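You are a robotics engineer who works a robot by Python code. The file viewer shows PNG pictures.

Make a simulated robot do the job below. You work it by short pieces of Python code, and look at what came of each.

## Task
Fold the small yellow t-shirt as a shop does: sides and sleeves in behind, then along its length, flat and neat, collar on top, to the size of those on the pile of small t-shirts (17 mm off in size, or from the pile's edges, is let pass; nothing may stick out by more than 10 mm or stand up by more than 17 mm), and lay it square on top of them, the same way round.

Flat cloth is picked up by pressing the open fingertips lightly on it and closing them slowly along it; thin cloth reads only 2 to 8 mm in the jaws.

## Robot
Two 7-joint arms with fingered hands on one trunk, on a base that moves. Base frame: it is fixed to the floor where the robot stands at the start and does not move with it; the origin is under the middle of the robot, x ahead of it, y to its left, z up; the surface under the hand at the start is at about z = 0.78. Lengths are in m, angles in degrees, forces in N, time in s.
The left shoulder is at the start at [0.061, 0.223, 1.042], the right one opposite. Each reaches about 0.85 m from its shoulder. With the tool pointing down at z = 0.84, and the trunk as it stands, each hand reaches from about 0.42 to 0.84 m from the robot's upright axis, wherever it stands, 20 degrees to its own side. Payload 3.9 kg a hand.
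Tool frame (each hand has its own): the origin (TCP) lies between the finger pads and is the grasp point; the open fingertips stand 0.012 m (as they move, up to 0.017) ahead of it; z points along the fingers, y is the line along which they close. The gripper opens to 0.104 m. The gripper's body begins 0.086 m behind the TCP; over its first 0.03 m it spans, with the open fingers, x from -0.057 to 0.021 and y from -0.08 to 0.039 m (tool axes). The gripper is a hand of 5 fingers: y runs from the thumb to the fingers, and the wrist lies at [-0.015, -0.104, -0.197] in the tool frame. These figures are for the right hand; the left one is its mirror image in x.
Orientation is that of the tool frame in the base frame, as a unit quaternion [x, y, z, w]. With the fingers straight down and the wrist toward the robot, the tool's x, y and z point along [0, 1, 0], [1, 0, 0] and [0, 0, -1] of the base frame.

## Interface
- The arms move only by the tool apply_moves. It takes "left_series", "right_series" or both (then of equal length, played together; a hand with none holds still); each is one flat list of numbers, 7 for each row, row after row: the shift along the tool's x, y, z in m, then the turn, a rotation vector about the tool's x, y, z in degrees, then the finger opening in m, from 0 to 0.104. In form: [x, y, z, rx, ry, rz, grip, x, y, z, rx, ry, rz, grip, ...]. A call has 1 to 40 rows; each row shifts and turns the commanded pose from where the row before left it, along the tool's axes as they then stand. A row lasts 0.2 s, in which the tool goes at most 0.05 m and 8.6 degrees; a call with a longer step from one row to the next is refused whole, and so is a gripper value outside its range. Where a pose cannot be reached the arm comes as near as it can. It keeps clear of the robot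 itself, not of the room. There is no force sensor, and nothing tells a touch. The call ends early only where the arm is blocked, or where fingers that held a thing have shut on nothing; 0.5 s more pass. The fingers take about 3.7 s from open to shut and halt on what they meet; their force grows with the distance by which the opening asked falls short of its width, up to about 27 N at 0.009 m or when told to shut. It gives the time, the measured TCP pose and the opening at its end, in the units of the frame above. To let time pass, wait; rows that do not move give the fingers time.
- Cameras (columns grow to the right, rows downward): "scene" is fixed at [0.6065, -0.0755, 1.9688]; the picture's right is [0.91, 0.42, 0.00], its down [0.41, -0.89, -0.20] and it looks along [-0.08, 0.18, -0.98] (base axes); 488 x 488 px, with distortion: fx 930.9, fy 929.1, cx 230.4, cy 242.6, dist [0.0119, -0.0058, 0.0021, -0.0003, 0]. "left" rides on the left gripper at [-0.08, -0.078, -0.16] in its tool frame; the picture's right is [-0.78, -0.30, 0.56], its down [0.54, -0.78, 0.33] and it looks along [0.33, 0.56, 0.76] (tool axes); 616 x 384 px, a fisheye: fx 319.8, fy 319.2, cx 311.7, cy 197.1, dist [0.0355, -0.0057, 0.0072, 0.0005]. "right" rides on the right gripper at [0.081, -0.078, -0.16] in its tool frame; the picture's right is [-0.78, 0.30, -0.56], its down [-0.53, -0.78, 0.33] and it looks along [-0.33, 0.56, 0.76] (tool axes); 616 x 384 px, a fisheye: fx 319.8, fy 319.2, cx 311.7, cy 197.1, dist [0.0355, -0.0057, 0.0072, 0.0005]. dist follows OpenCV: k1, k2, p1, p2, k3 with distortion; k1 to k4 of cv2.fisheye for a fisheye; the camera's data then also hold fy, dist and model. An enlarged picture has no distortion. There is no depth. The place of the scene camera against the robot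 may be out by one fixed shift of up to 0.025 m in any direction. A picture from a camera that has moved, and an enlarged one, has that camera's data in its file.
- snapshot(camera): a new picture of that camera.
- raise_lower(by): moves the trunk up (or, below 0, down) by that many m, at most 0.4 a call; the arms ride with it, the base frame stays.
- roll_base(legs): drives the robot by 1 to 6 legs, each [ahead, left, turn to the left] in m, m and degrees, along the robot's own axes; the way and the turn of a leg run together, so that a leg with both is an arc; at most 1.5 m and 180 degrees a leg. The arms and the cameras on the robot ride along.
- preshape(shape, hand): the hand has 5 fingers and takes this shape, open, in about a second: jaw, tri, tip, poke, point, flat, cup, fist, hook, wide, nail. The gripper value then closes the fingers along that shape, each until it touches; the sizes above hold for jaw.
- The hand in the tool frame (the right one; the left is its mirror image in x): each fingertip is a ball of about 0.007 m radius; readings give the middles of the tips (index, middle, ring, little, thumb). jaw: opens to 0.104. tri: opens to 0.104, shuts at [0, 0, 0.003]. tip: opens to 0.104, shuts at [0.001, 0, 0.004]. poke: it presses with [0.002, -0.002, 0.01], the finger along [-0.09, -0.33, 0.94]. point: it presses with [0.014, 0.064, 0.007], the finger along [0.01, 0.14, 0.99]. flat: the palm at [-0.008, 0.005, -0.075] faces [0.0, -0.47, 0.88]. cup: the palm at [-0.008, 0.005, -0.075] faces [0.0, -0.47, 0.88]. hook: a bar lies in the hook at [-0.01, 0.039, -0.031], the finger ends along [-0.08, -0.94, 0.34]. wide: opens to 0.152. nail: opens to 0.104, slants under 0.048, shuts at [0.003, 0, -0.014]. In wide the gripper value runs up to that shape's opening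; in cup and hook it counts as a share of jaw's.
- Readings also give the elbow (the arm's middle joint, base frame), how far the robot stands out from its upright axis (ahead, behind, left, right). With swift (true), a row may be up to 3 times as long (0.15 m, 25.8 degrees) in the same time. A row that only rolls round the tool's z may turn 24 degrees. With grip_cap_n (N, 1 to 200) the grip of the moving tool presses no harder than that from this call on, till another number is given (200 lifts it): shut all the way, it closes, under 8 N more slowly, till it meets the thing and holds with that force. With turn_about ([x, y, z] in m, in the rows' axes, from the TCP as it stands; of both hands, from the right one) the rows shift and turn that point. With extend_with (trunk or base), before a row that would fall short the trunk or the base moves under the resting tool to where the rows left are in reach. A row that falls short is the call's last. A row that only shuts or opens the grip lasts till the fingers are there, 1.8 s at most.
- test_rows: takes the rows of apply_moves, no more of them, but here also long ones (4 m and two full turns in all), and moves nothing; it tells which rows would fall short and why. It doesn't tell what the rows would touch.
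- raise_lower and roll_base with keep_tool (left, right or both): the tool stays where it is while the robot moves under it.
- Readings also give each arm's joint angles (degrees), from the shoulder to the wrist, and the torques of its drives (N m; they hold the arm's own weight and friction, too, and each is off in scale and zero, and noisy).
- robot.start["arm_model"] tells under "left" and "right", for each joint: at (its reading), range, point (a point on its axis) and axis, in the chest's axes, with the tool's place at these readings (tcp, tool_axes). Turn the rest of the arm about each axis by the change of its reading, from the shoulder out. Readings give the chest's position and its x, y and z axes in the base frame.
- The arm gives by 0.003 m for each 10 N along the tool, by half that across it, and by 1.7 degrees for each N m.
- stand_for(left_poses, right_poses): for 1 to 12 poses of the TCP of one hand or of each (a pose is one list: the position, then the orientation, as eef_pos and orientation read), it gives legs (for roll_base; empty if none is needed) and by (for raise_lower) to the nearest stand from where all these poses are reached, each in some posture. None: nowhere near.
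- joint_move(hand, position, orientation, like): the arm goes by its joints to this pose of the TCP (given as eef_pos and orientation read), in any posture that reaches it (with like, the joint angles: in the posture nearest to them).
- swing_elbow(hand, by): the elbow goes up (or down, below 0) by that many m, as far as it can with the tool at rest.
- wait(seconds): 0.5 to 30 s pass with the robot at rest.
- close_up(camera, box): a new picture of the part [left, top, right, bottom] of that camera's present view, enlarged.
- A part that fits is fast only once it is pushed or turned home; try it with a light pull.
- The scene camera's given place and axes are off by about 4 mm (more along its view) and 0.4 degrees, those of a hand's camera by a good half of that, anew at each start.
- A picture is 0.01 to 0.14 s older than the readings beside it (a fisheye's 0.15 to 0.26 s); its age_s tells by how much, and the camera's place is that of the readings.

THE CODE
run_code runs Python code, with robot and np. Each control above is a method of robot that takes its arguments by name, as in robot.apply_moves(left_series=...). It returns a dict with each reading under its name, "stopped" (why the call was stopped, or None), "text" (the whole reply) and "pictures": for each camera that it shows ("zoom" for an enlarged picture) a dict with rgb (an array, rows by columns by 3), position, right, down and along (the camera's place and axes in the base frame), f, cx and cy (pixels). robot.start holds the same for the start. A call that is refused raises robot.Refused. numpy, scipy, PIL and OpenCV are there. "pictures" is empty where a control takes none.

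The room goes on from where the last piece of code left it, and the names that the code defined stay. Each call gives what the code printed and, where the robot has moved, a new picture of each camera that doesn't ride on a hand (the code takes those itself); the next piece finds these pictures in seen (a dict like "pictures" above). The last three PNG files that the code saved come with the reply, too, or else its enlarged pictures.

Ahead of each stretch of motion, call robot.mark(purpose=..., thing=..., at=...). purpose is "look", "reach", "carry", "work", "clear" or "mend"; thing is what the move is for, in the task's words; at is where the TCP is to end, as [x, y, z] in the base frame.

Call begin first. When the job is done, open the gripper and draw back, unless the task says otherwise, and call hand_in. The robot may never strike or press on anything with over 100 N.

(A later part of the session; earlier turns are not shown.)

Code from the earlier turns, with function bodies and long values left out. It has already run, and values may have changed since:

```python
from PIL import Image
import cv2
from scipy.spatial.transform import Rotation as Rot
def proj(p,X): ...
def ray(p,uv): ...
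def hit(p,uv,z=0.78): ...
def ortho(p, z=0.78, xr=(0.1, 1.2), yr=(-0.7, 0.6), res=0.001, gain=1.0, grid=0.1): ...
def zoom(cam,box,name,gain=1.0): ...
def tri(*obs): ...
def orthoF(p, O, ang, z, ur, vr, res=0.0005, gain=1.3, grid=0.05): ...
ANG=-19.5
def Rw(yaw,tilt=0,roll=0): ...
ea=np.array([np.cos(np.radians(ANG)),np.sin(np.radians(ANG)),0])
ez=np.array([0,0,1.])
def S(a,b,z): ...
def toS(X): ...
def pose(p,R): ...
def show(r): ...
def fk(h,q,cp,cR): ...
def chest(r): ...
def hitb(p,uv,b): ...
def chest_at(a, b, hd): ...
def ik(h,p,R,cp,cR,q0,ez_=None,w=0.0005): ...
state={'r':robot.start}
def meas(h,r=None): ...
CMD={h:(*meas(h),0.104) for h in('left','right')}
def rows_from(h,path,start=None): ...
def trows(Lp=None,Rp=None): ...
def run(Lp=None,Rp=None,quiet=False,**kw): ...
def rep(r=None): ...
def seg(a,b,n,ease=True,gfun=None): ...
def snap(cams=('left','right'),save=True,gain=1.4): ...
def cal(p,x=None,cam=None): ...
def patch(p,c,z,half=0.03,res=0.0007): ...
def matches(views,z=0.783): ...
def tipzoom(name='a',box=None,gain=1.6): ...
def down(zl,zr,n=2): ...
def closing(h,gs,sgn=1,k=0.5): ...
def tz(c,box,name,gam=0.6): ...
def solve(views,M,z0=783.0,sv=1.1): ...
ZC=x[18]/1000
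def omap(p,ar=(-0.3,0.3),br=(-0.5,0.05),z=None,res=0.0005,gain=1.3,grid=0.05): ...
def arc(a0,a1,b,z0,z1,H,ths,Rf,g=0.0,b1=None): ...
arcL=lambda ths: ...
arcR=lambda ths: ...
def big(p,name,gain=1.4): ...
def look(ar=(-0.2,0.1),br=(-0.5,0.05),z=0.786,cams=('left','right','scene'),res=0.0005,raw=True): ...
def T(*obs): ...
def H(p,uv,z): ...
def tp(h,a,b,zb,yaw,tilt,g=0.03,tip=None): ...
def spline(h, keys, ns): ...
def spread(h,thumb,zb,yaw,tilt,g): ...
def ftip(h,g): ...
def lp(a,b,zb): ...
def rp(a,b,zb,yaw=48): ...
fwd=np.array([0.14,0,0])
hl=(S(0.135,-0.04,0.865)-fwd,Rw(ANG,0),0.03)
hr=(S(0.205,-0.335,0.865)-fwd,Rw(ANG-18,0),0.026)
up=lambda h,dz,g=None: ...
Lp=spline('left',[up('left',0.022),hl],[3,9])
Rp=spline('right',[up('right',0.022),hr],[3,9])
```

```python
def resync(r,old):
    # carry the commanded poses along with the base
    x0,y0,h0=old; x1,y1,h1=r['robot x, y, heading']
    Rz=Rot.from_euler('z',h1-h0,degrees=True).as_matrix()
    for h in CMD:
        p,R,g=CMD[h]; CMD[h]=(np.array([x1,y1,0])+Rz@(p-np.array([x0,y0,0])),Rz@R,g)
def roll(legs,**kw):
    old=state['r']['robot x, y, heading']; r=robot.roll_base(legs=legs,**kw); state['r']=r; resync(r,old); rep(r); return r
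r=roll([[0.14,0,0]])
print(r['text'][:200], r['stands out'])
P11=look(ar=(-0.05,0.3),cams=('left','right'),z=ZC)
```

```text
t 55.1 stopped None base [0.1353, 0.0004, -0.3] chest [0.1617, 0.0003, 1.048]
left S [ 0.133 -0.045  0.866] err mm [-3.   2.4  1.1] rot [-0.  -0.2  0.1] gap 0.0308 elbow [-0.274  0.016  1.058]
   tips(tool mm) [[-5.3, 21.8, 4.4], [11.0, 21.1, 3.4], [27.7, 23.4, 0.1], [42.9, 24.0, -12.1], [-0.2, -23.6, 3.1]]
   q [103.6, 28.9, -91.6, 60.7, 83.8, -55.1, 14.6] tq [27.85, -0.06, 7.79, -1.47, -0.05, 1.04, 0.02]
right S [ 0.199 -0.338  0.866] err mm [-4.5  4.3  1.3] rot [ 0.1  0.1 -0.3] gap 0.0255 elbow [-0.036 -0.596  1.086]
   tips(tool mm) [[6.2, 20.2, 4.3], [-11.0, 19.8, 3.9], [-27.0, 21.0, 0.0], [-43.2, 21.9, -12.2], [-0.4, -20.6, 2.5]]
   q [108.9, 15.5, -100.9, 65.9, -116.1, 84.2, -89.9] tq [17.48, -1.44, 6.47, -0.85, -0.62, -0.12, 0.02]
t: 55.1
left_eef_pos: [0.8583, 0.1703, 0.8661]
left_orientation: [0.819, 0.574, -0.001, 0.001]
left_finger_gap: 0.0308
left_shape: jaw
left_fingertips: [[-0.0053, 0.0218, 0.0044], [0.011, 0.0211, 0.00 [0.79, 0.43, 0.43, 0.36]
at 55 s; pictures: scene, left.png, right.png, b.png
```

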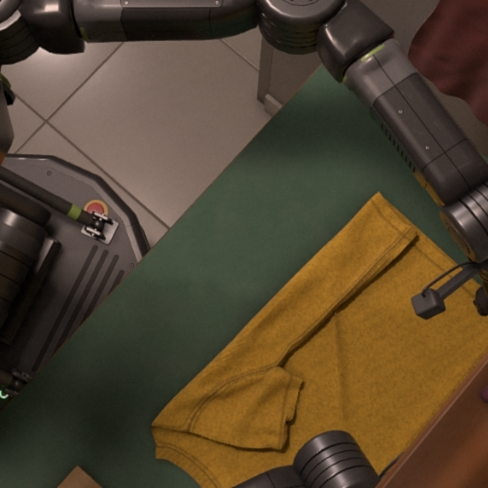

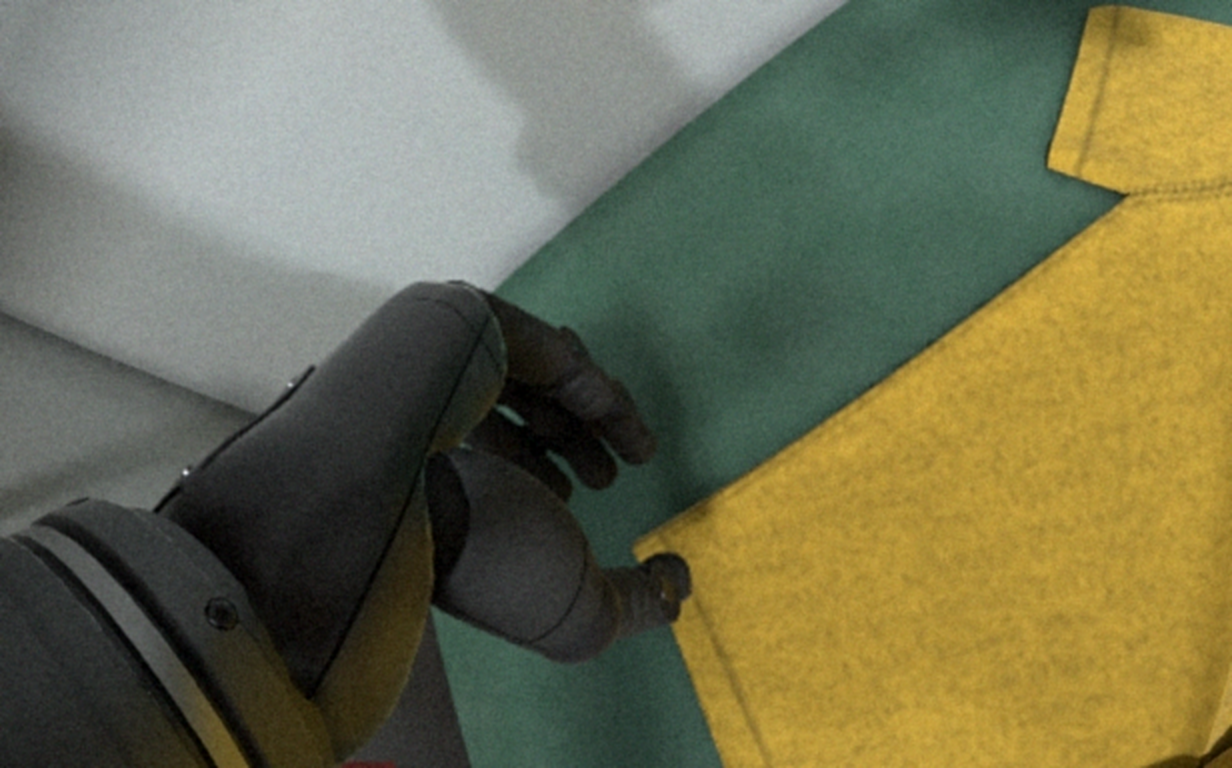

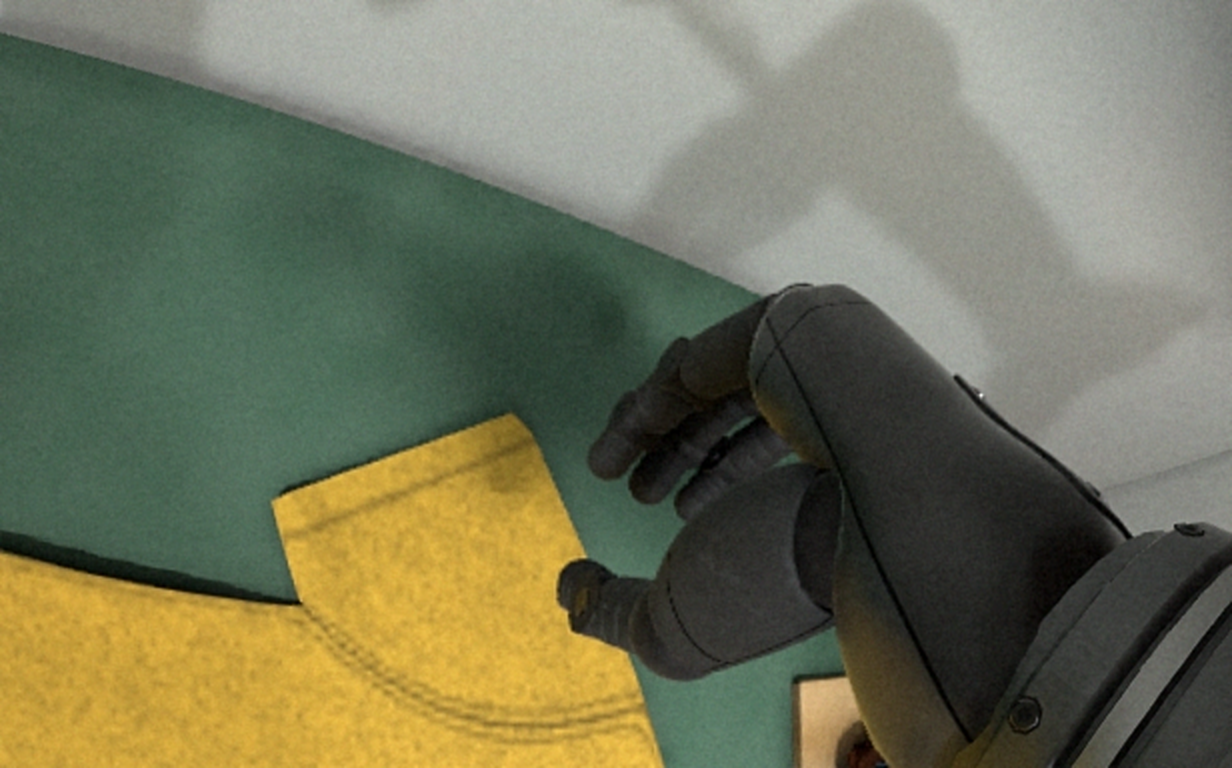

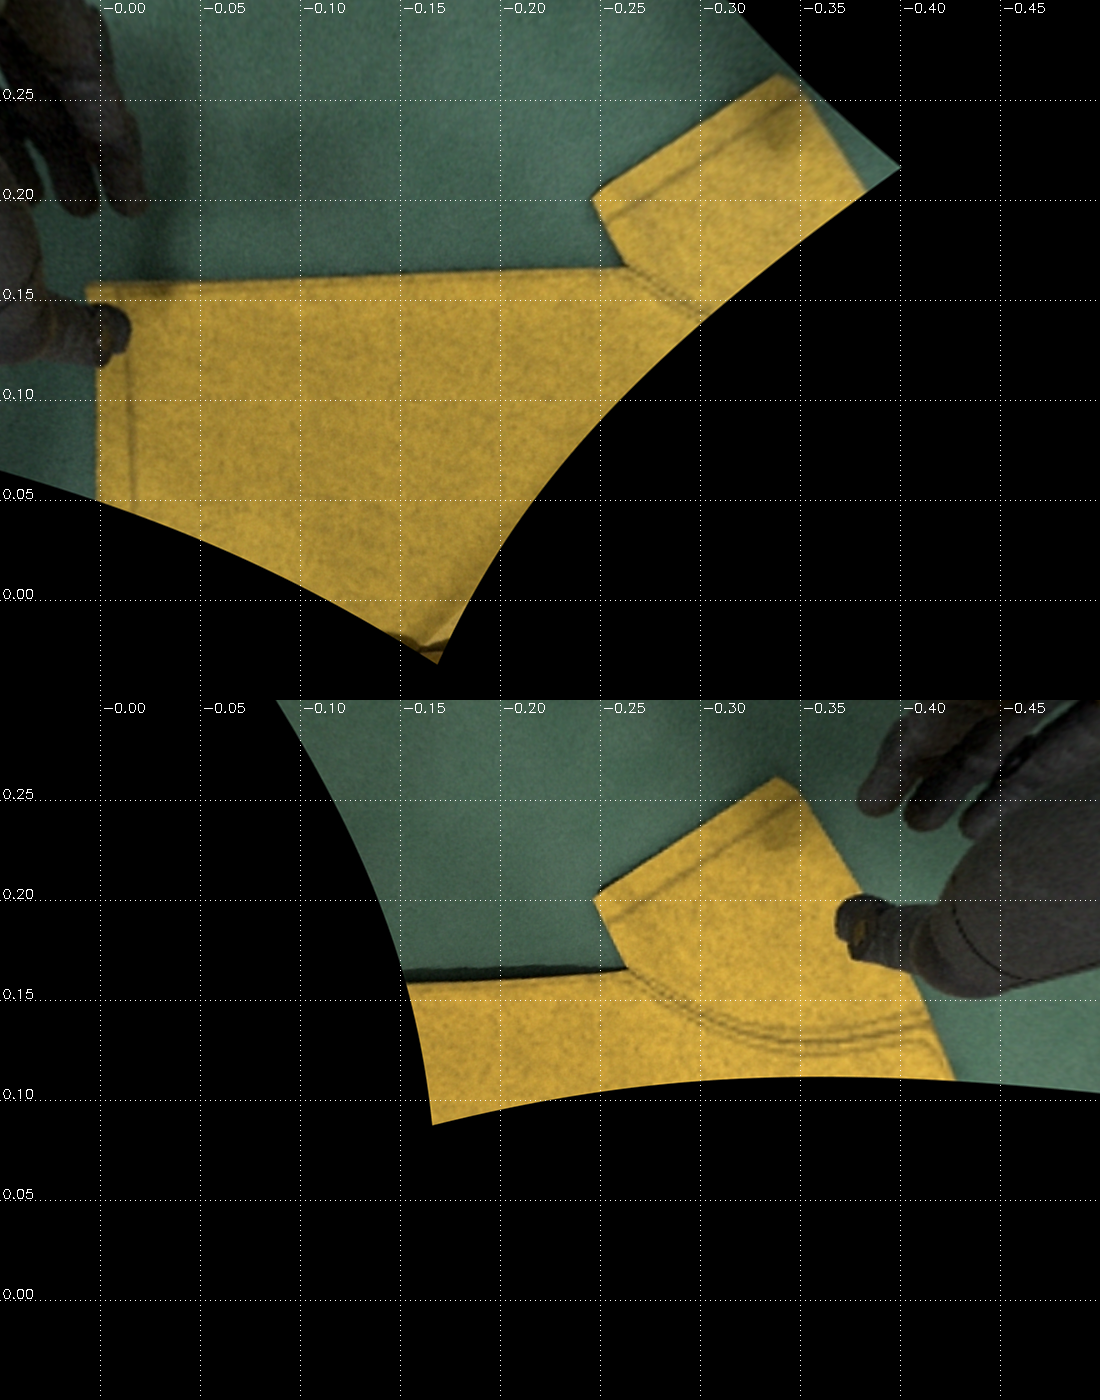

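```python
def rebase():
    for h in CMD:
        p,R=meas(h); CMD[h]=(p-0.0012*ez,R,CMD[h][2])
rebase()
g0=0.027
def thumb_fixed(h,th,zc,yaw,tilt,g,g0,k=0.5):
    # TCP pose: thumb started at th (S a,b); it stays put as the hand closes
    R=Rw(ANG+yaw,tilt); y=Rw(ANG+yaw,0)[:,1]
    return (S(th[0],th[1],zc)+y*(g0/2+0.0077-k*(g0-max(g,0.005))),R,g)
thL=(0.1545-0.042,-0.033); yR=np.array([np.cos(np.radians(-18)),np.sin(np.radians(-18))]); xR=np.array([-yR[1],yR[0]])
thR=np.array([0.249,-0.342])+0.0025*xR-0.042*yR
zc=0.7895
gl=thumb_fixed('left',thL,zc,0,1,g0,g0); gr=thumb_fixed('right',thR,zc,-18,1,g0,g0)
hov=lambda k,dz:(k[0]+dz*ez,k[1],k[2])
Lp=spline('left',[hov(gl,0.02),gl],[4,3]); Rp=spline('right',[hov(gr,0.02),gr],[4,3])
r=robot.test_rows(left_series=rows_from('left',Lp),right_series=rows_from('right',Rp)); print(r['text'][:200])
if r['text'].startswith('every'):
    r=run(Lp,Rp); Z=tipzoom()
```

```text
every row is in reach
left fingertips at the last pose, as now bent (base frame): [[0.882, 0.168, 0.787], [0.887, 0.185, 0.787], [0.893, 0.199, 0.791], [0.9, 0.214, 0.803], [0.841, 0.189, 0.788]]
righ
t 57.0 stopped None base [0.1353, 0.0004, -0.3] chest [0.1605, 0.0004, 1.0482]
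left S [ 0.134 -0.033  0.793] err mm [0.3 0.3 3.9] rot [0.1 0.2 0.1] gap 0.0291 elbow [-0.275  0.015  1.019]
   tips(tool mm) [[-6.1, 20.5, 4.3], [10.6, 21.0, 4.6], [26.6, 20.9, -0.6], [42.7, 23.1, -11.7], [0.2, -21.2, 2.1]]
   q [96.0, 29.0, -91.7, 58.8, 79.7, -47.6, 14.2] tq [24.04, -0.11, 6.08, -0.76, -0.01, 0.48, -0.04]
right S [ 0.231 -0.333  0.794] err mm [0.5 0.1 4.5] rot [-0.2  0.3  0. ] gap 0.0263 elbow [-0.038 -0.569  1.043]
   tips(tool mm) [[6.2, 20.2, 4.3], [-11.0, 19.8, 3.9], [-27.0, 21.0, 0.0], [-42.9, 22.8, -11.7], [-0.4, -20.6, 2.5]]
   q [101.3, 10.8, -103.8, 54.1, -120.1, 75.2, -91.2] tq [15.01, -1.89, 4.89, -0.04, -0.21, -0.13, -0.03]
at 57 s; pictures: scene, a.png
```

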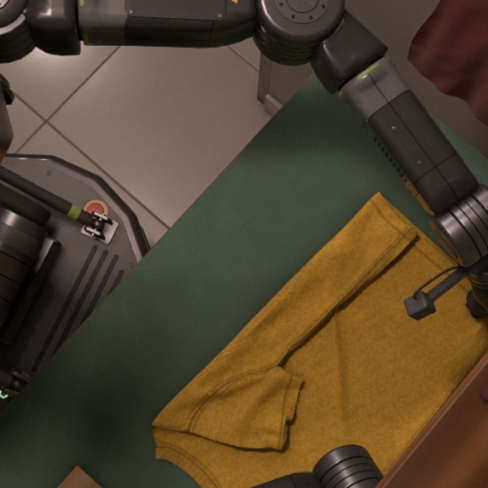

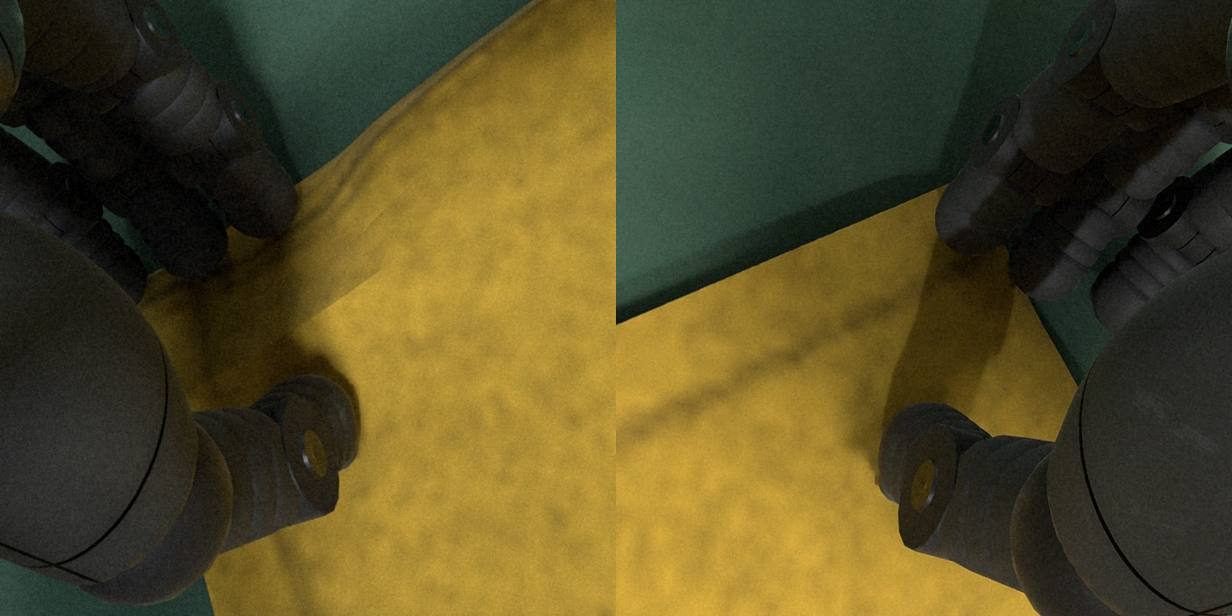

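```python
robot.mark(purpose='work',thing='fold the far side and sleeve of the yellow t-shirt in',at=[float(v) for v in S(-0.03,-0.33,0.812)])
gs=[0.023,0.019,0.015,0.011,0.006,0.0,0.0,0.0]
tl_=lambda g:1+3*(g0-max(g,0.005))/0.022
Lp=[thumb_fixed('left',thL,zc,0,tl_(g),g,g0) for g in gs]; Rp=[thumb_fixed('right',thR,zc,-18,tl_(g),g,g0) for g in gs]
r=run(Lp,Rp,grip_cap_n=12); Z=tipzoom(); Pn=snap()
```

```text
t 59.2 stopped None base [0.1353, 0.0004, -0.3] chest [0.1608, 0.0001, 1.0482]
left S [ 0.124 -0.034  0.793] err mm [ 0.9 -1.   3.3] rot [-0.4  0.   0.1] gap 0.009 elbow [-0.294  0.033  1.02 ]
   tips(tool mm) [[-5.5, 11.1, 4.0], [10.5, 9.1, 2.2], [26.6, 7.1, 0.2], [43.7, 9.0, -12.0], [-2.1, -3.5, 0.2]]
   q [96.2, 33.5, -93.7, 66.5, 75.9, -43.3, 20.1] tq [21.98, 2.45, 5.91, -0.55, -0.08, 0.01, -0.04]
right S [ 0.22  -0.33   0.793] err mm [ 0.7 -0.2  3.2] rot [-0.3  0.1  0.2] gap 0.0067 elbow [-0.038 -0.571  1.045]
   tips(tool mm) [[5.7, 9.7, 3.8], [-10.5, 7.0, 2.3], [-27.4, 5.0, 0.5], [-43.2, 6.7, -12.2], [0.8, -2.7, -0.1]]
   q [101.8, 11.2, -105.5, 59.2, -123.2, 76.9, -85.9] tq [15.31, -1.77, 5.52, 0.61, 0.03, -0.12, 0.04]
at 59 s; pictures: scene, a.png, left.png, right.png
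```

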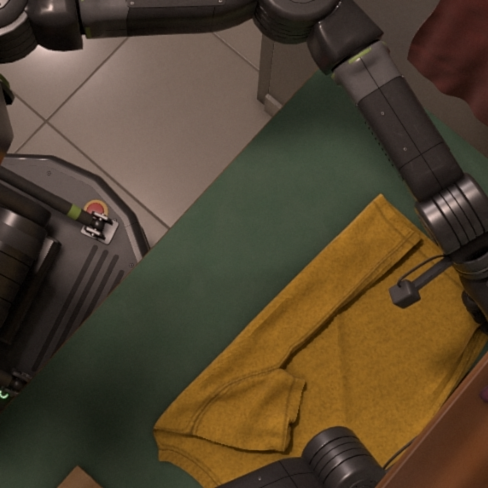

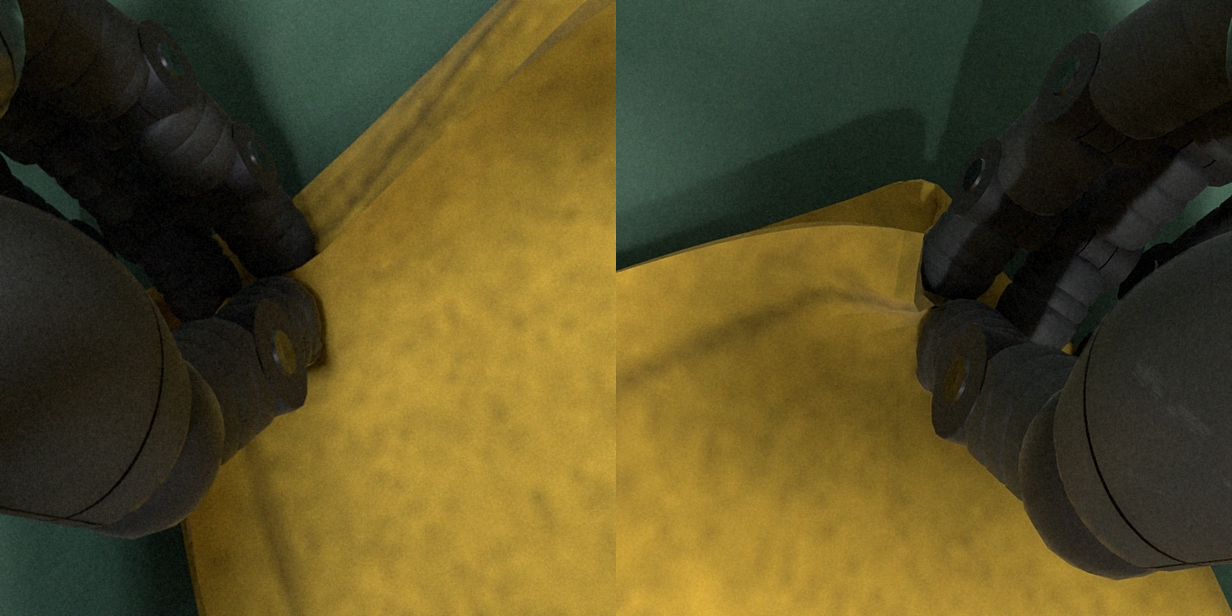

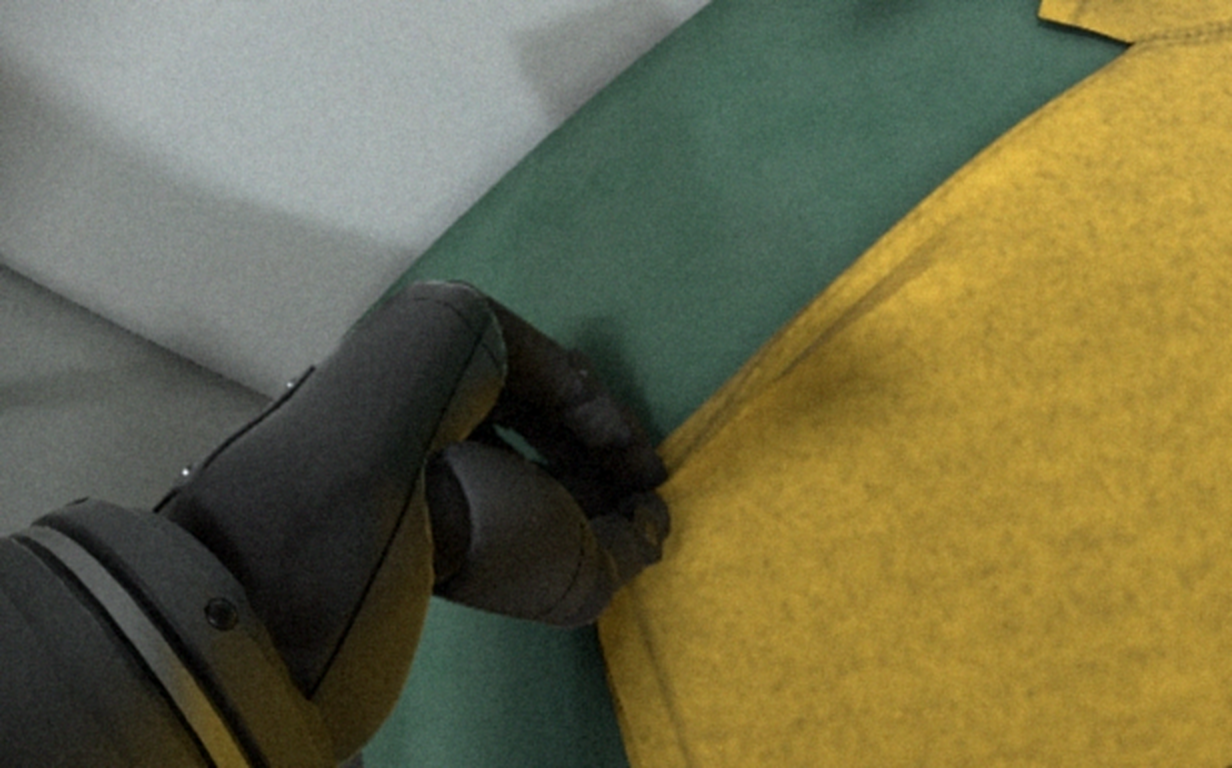

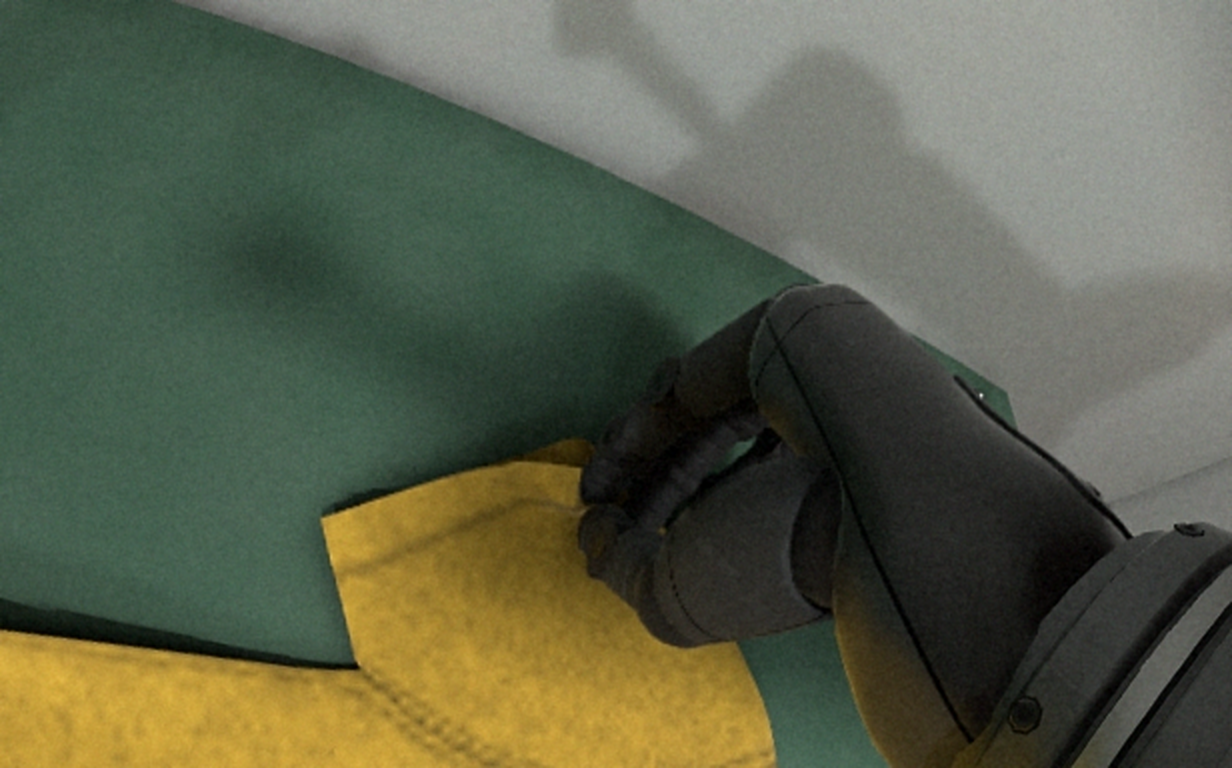

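```python
def edges(p,bs,ar,z=0.786):
    # yellow/not-yellow borders along a, at given b
    out=[]; q=cal(p); A=np.arange(ar[0],ar[1],0.0003)
    for b in bs:
        uv=proj(q,S(0,b,z)+A[:,None]*ea).astype(np.float32)
        c=cv2.remap(p['rgb'],uv[None,:,0],uv[None,:,1],cv2.INTER_LINEAR)[0].astype(float)
        y=(c[:,0]>1.05*c[:,1])&(c[:,0]>1.8*c[:,2]); k=np.where(y)[0]
        out.append((b,round(A[k[0]],4),round(A[k[-1]],4)) if len(k) else (b,None,None))
    return out
ps=robot.snapshot(camera='scene')['pictures']['scene']
bs=[-0.01,-0.06,-0.12,-0.18,-0.24,-0.30,-0.36,-0.41]
print([(b,float(x)) for b,x,_ in edges(ps,bs,(-0.13,0.0))])
Image.fromarray(omap(ps,(-0.13,0.2),(-0.5,0.05),z=0.786)).save('b.png')
```

```text
[(-0.01, -0.0838), (-0.06, -0.0844), (-0.12, -0.0859), (-0.18, -0.0874), (-0.24, -0.0883), (-0.3, -0.0877), (-0.36, -0.0886), (-0.41, -0.0868)]
at 59 s; pictures: b.png
```

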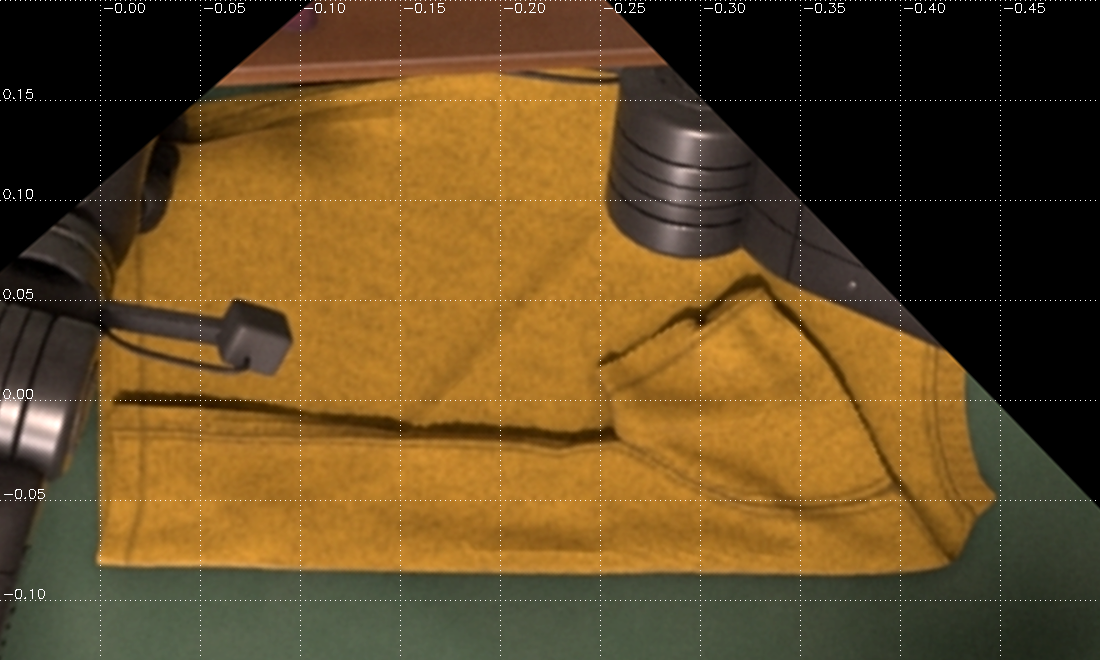

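```python
arcL=lambda ths: arc(0.1235,0.056,-0.033,0.792,0.804,0.030,ths,lambda th:Rw(ANG,4+20*th/180))
arcR=lambda ths: arc(0.2195,-0.038,-0.330,0.792,0.815,0.100,ths,lambda th:Rw(ANG-18+30*th/180,4+26*min(th/140,1)))
ths=[5,12,21,31,42,53,64,75,86,97,108,119,130,140,148]
r=robot.test_rows(left_series=rows_from('left',arcL(ths)),right_series=rows_from('right',arcR(ths))); print(r['text'][:100])
if r['text'].startswith('every'):
    r=run(arcL(ths),arcR(ths)); Pn=look(ar=(-0.11,0.16))
```

```text
every row is in reach
left fingertips at the last pose, as now bent (base frame): [[0.804, 0.197, 0.
t 63.5 stopped None base [0.1353, 0.0004, -0.3] chest [0.1607, 0.0011, 1.048]
left S [ 0.061 -0.033  0.82 ] err mm [-0.4  0.4  1.3] rot [ 0.1  0.  -0.1] gap 0.0053 elbow [-0.388  0.089  1.009]
   tips(tool mm) [[-5.6, 11.3, 4.2], [11.3, 6.5, 1.9], [27.5, 4.0, -1.1], [42.9, 6.3, -12.8], [-1.8, -3.5, 0.5]]
   q [91.5, 52.5, -90.4, 96.3, 45.3, -34.8, 47.3] tq [22.21, 1.26, 9.62, 0.81, -0.44, 0.9, 0.0]
right S [-0.018 -0.331  0.867] err mm [ 0.2 -1.2  0.4] rot [ 0.  -0.2 -0. ] gap 0.0042 elbow [-0.051 -0.58   1.139]
   tips(tool mm) [[5.7, 9.7, 3.8], [-10.9, 4.5, 2.0], [-27.6, 2.9, 0.5], [-44.0, 6.4, -11.8], [1.0, -4.2, 0.3]]
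   q [119.5, 11.7, -118.3, 128.0, -141.0, 104.5, -47.6] tq [12.74, -0.26, 5.86, -0.11, -0.79, 0.66, 0.01]
at 64 s; pictures: scene, left.png, right.png, b.png
```

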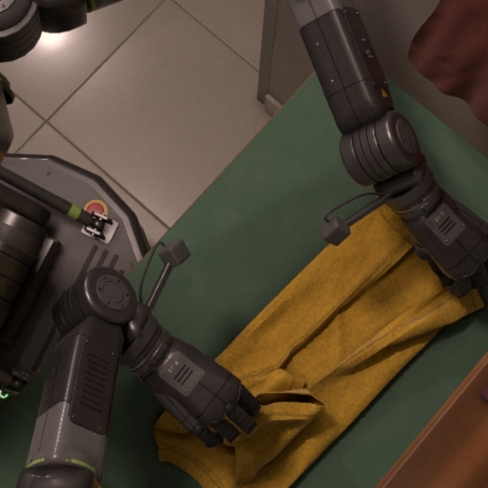

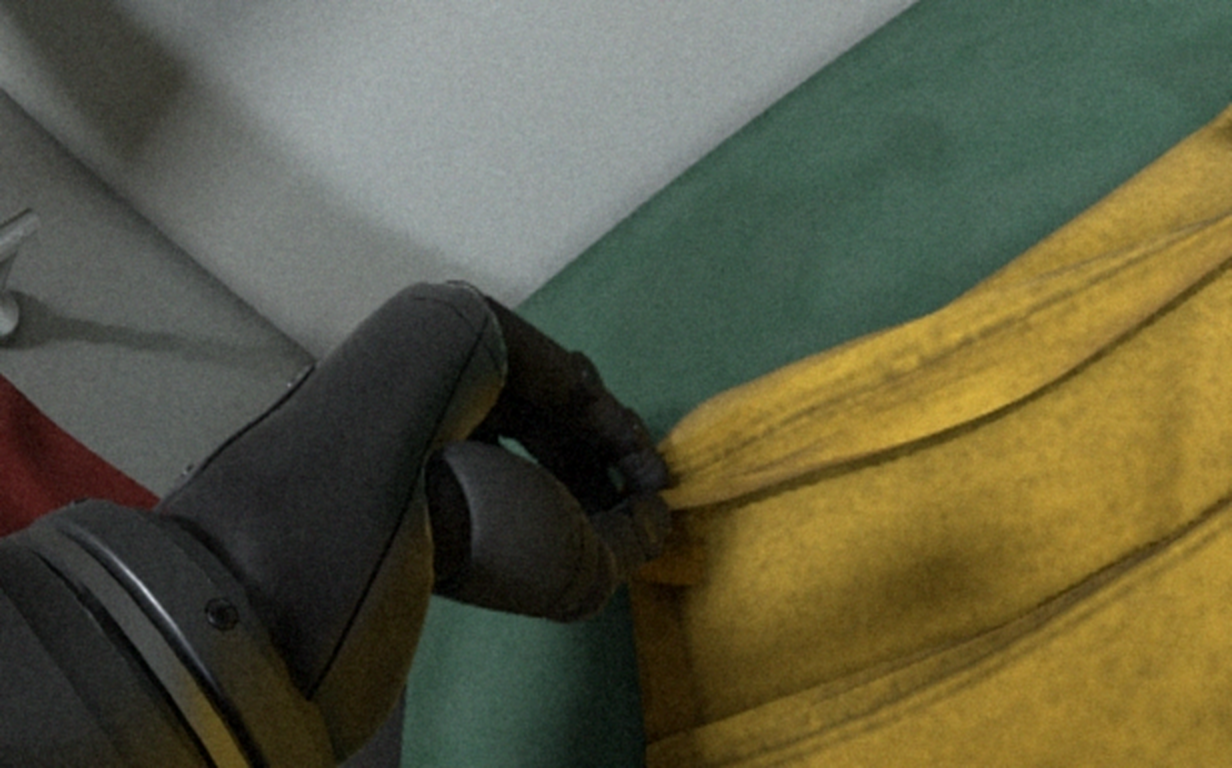

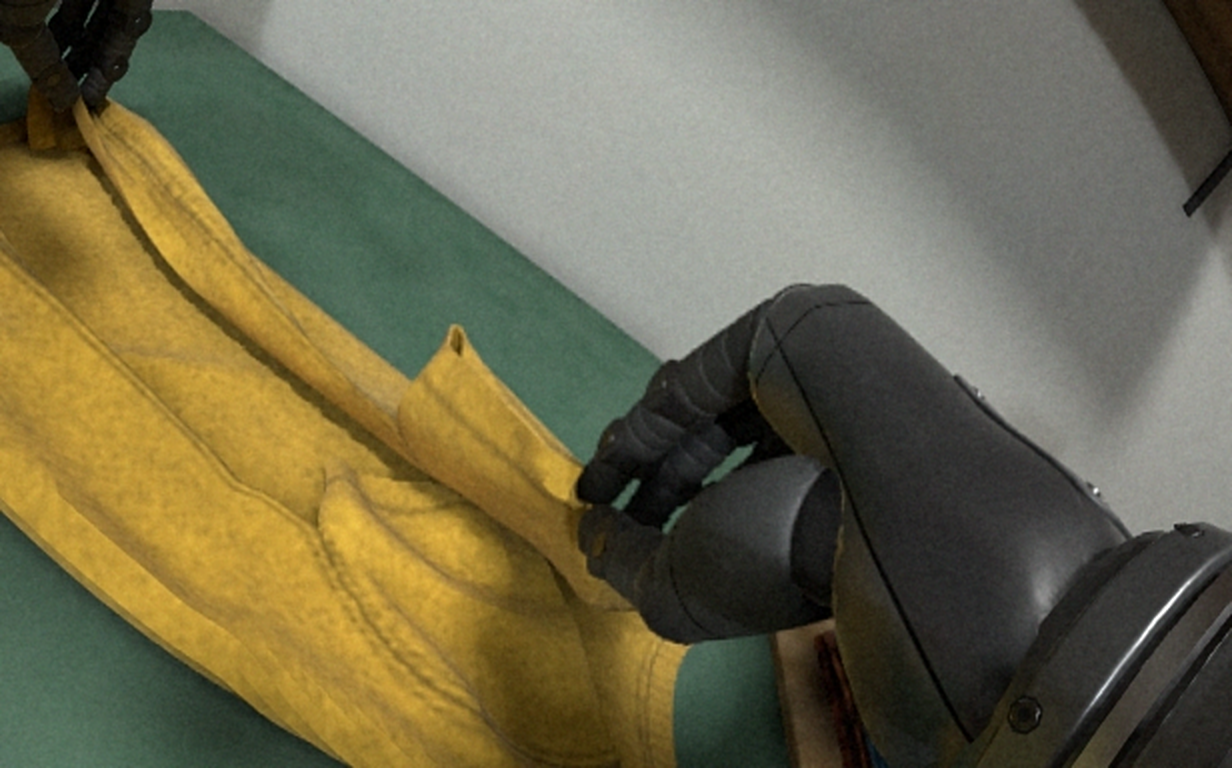

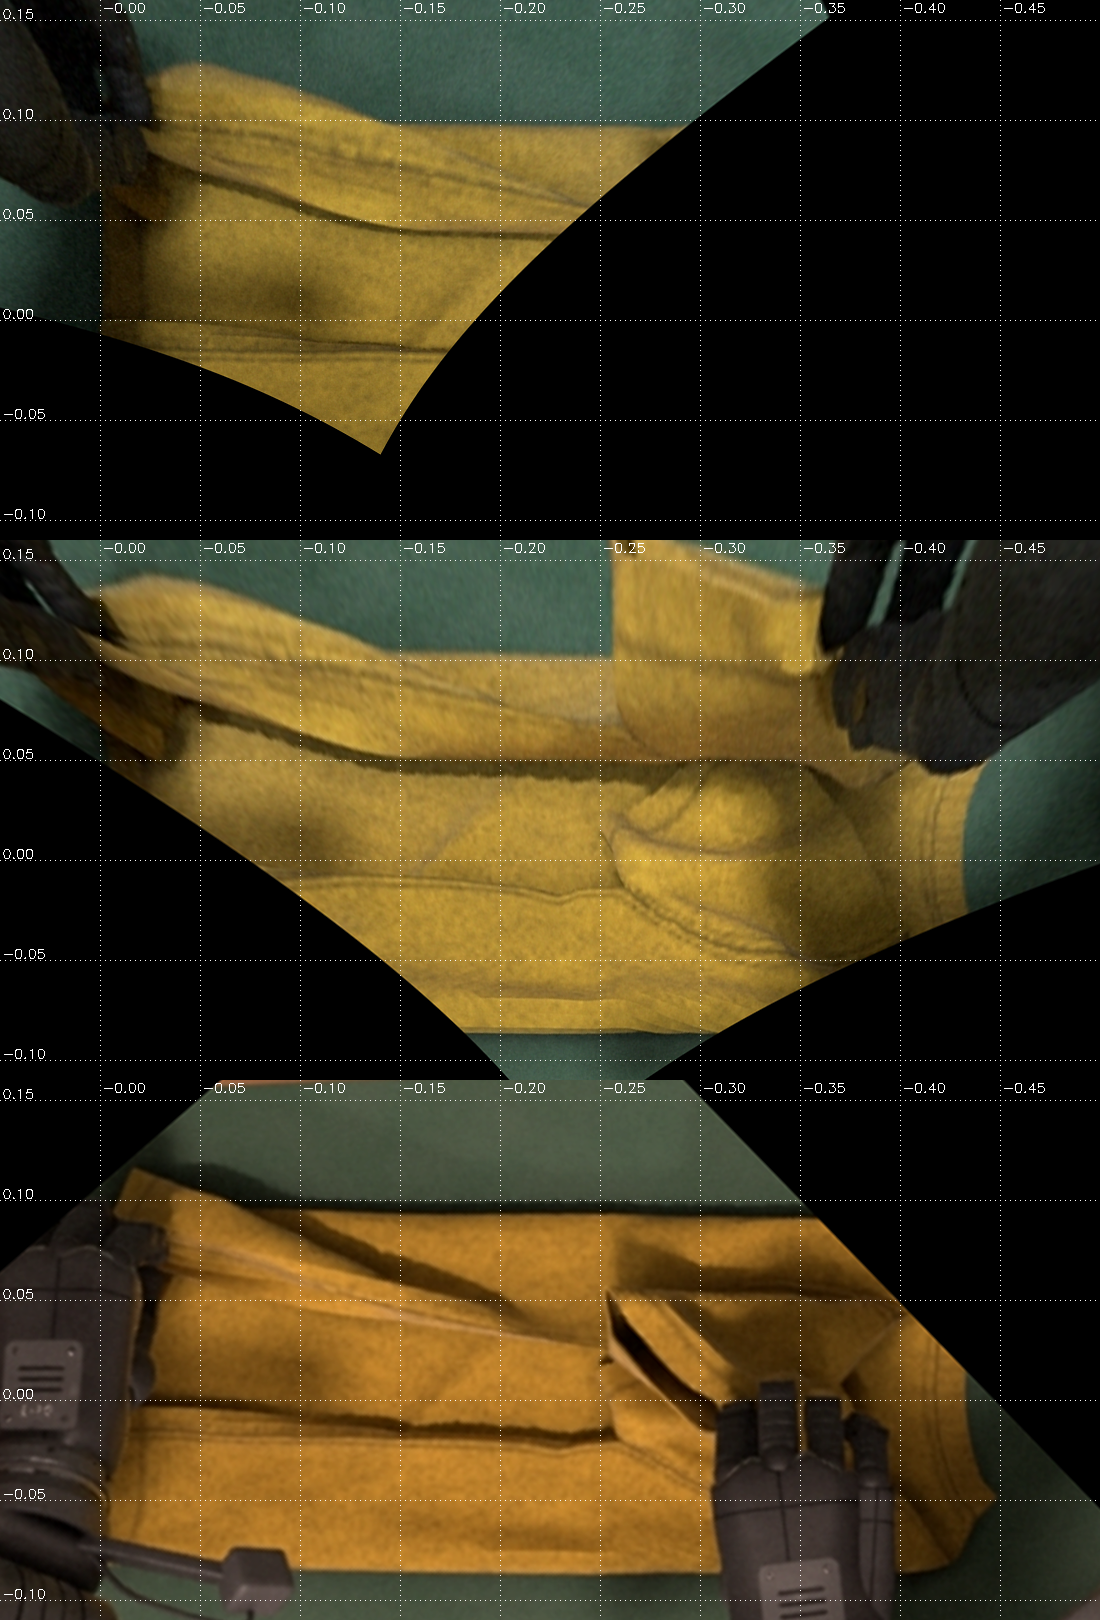

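```python
Lp=spline('left',[(S(0.028,-0.033,0.812),Rw(ANG,26),0.0)],[7])
Rp=spline('right',[(S(-0.030,-0.332,0.848),Rw(ANG+40,42),0.0)],[7])
r=robot.test_rows(left_series=rows_from('left',Lp),right_series=rows_from('right',Rp)); print(r['text'][:400])
if r['text'].startswith('every'):
    r=run(Lp,Rp); Pn=look(ar=(-0.11,0.16))
```

```text
right hand would fall short: row 6, 7 (row 6: joint 3, 5 at its end (1 is at the shoulder); short by 0.003 m and 5.0 degrees; another posture of the arm reaches the last pose; with extend_with the robot looks for a place from which the rows are in reach)
left fingertips at the last pose, as now bent (base frame): [[0.772, 0.207, 0.815], [0.773, 0.225, 0.814], [0.775, 0.241, 0.815], [0.778, 0.257,
at 64 s; pictures: scene
```

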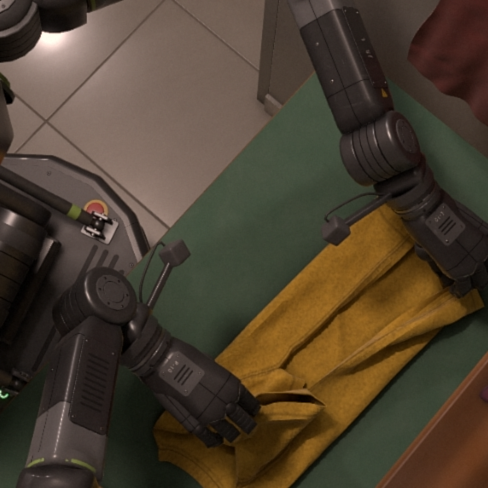

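```python
Rp=spline('right',[(S(-0.030,-0.332,0.848),Rw(ANG+40,32),0.0)],[7])
r=robot.test_rows(left_series=rows_from('left',Lp),right_series=rows_from('right',Rp)); print(r['text'][:200])
if r['text'].startswith('every'):
    r=run(Lp,Rp); Pn=look(ar=(-0.11,0.16))
```

```text
right hand would fall short: row 6, 7 (row 6: joint 3, 5 at its end (1 is at the shoulder); short by 0.003 m and 4.0 degrees; another posture of the arm reaches the last pose; with extend_with the rob
at 64 s; pictures: scene
```

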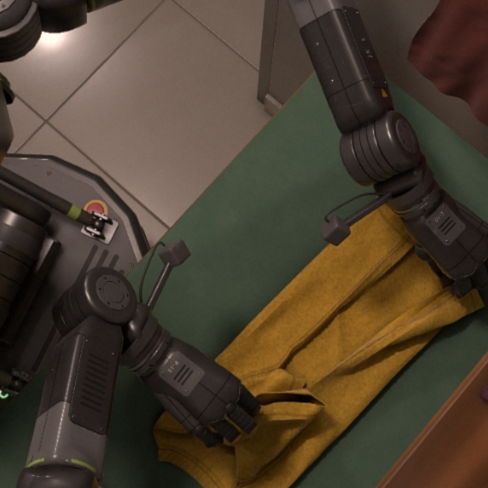

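```python
for yaw,tilt,z in[(40,20,0.848),(40,10,0.848),(30,30,0.848),(25,30,0.848),(25,40,0.848),(35,15,0.82),(25,25,0.815),(12,28,0.815)]:
    Rp=spline('right',[(S(-0.033,-0.332,z),Rw(ANG+yaw,tilt),0.0)],[7])
    r=robot.test_rows(right_series=rows_from('right',Rp)); print(yaw,tilt,z,r['text'][:150].split('\n')[0])
```

```text
40 20 0.848 every row is in reach
40 10 0.848 every row is in reach
30 30 0.848 every row is in reach
25 30 0.848 every row is in reach
25 40 0.848 every row is in reach
35 15 0.82 every row is in reach
25 25 0.815 every row is in reach
12 28 0.815 every row is in reach
at 64 s; pictures: scene
```

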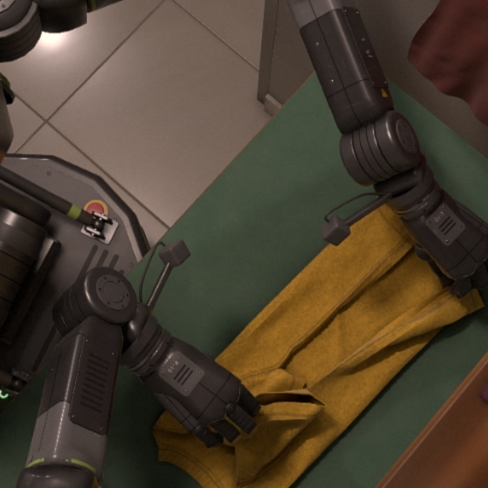

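```python
Rp=spline('right',[(S(-0.033,-0.332,0.848),Rw(ANG+30,30),0.0)],[7])
r=run(Lp,Rp); Pn=look(ar=(-0.11,0.16))
```

```text
t 65.6 stopped None base [0.1353, 0.0004, -0.3] chest [0.1604, 0.0009, 1.048]
left S [ 0.028 -0.033  0.813] err mm [-0.3  0.1  1. ] rot [ 0.3  0.1 -0. ] gap 0.0053 elbow [-0.429  0.099  0.989]
   tips(tool mm) [[-5.6, 11.3, 4.2], [11.3, 6.5, 1.9], [27.5, 4.0, -1.1], [42.9, 6.3, -12.8], [-1.8, -3.5, 0.5]]
   q [83.3, 59.1, -85.2, 105.2, 30.0, -32.7, 57.1] tq [20.2, 3.4, 9.59, 1.66, -0.54, 0.65, 0.05]
right S [-0.033 -0.333  0.849] err mm [ 0.5 -1.2  1.1] rot [0.2 0.2 0.2] gap 0.0042 elbow [-0.048 -0.644  1.147]
   tips(tool mm) [[5.7, 9.7, 3.8], [-10.9, 4.5, 2.0], [-27.6, 2.9, 0.5], [-44.0, 6.4, -11.8], [1.0, -4.2, 0.3]]
   q [122.6, 22.3, -129.2, 137.3, -163.6, 84.1, -53.6] tq [11.42, -1.42, 6.01, 0.44, -0.67, 0.67, 0.1]
at 66 s; pictures: scene, left.png, right.png, b.png
```

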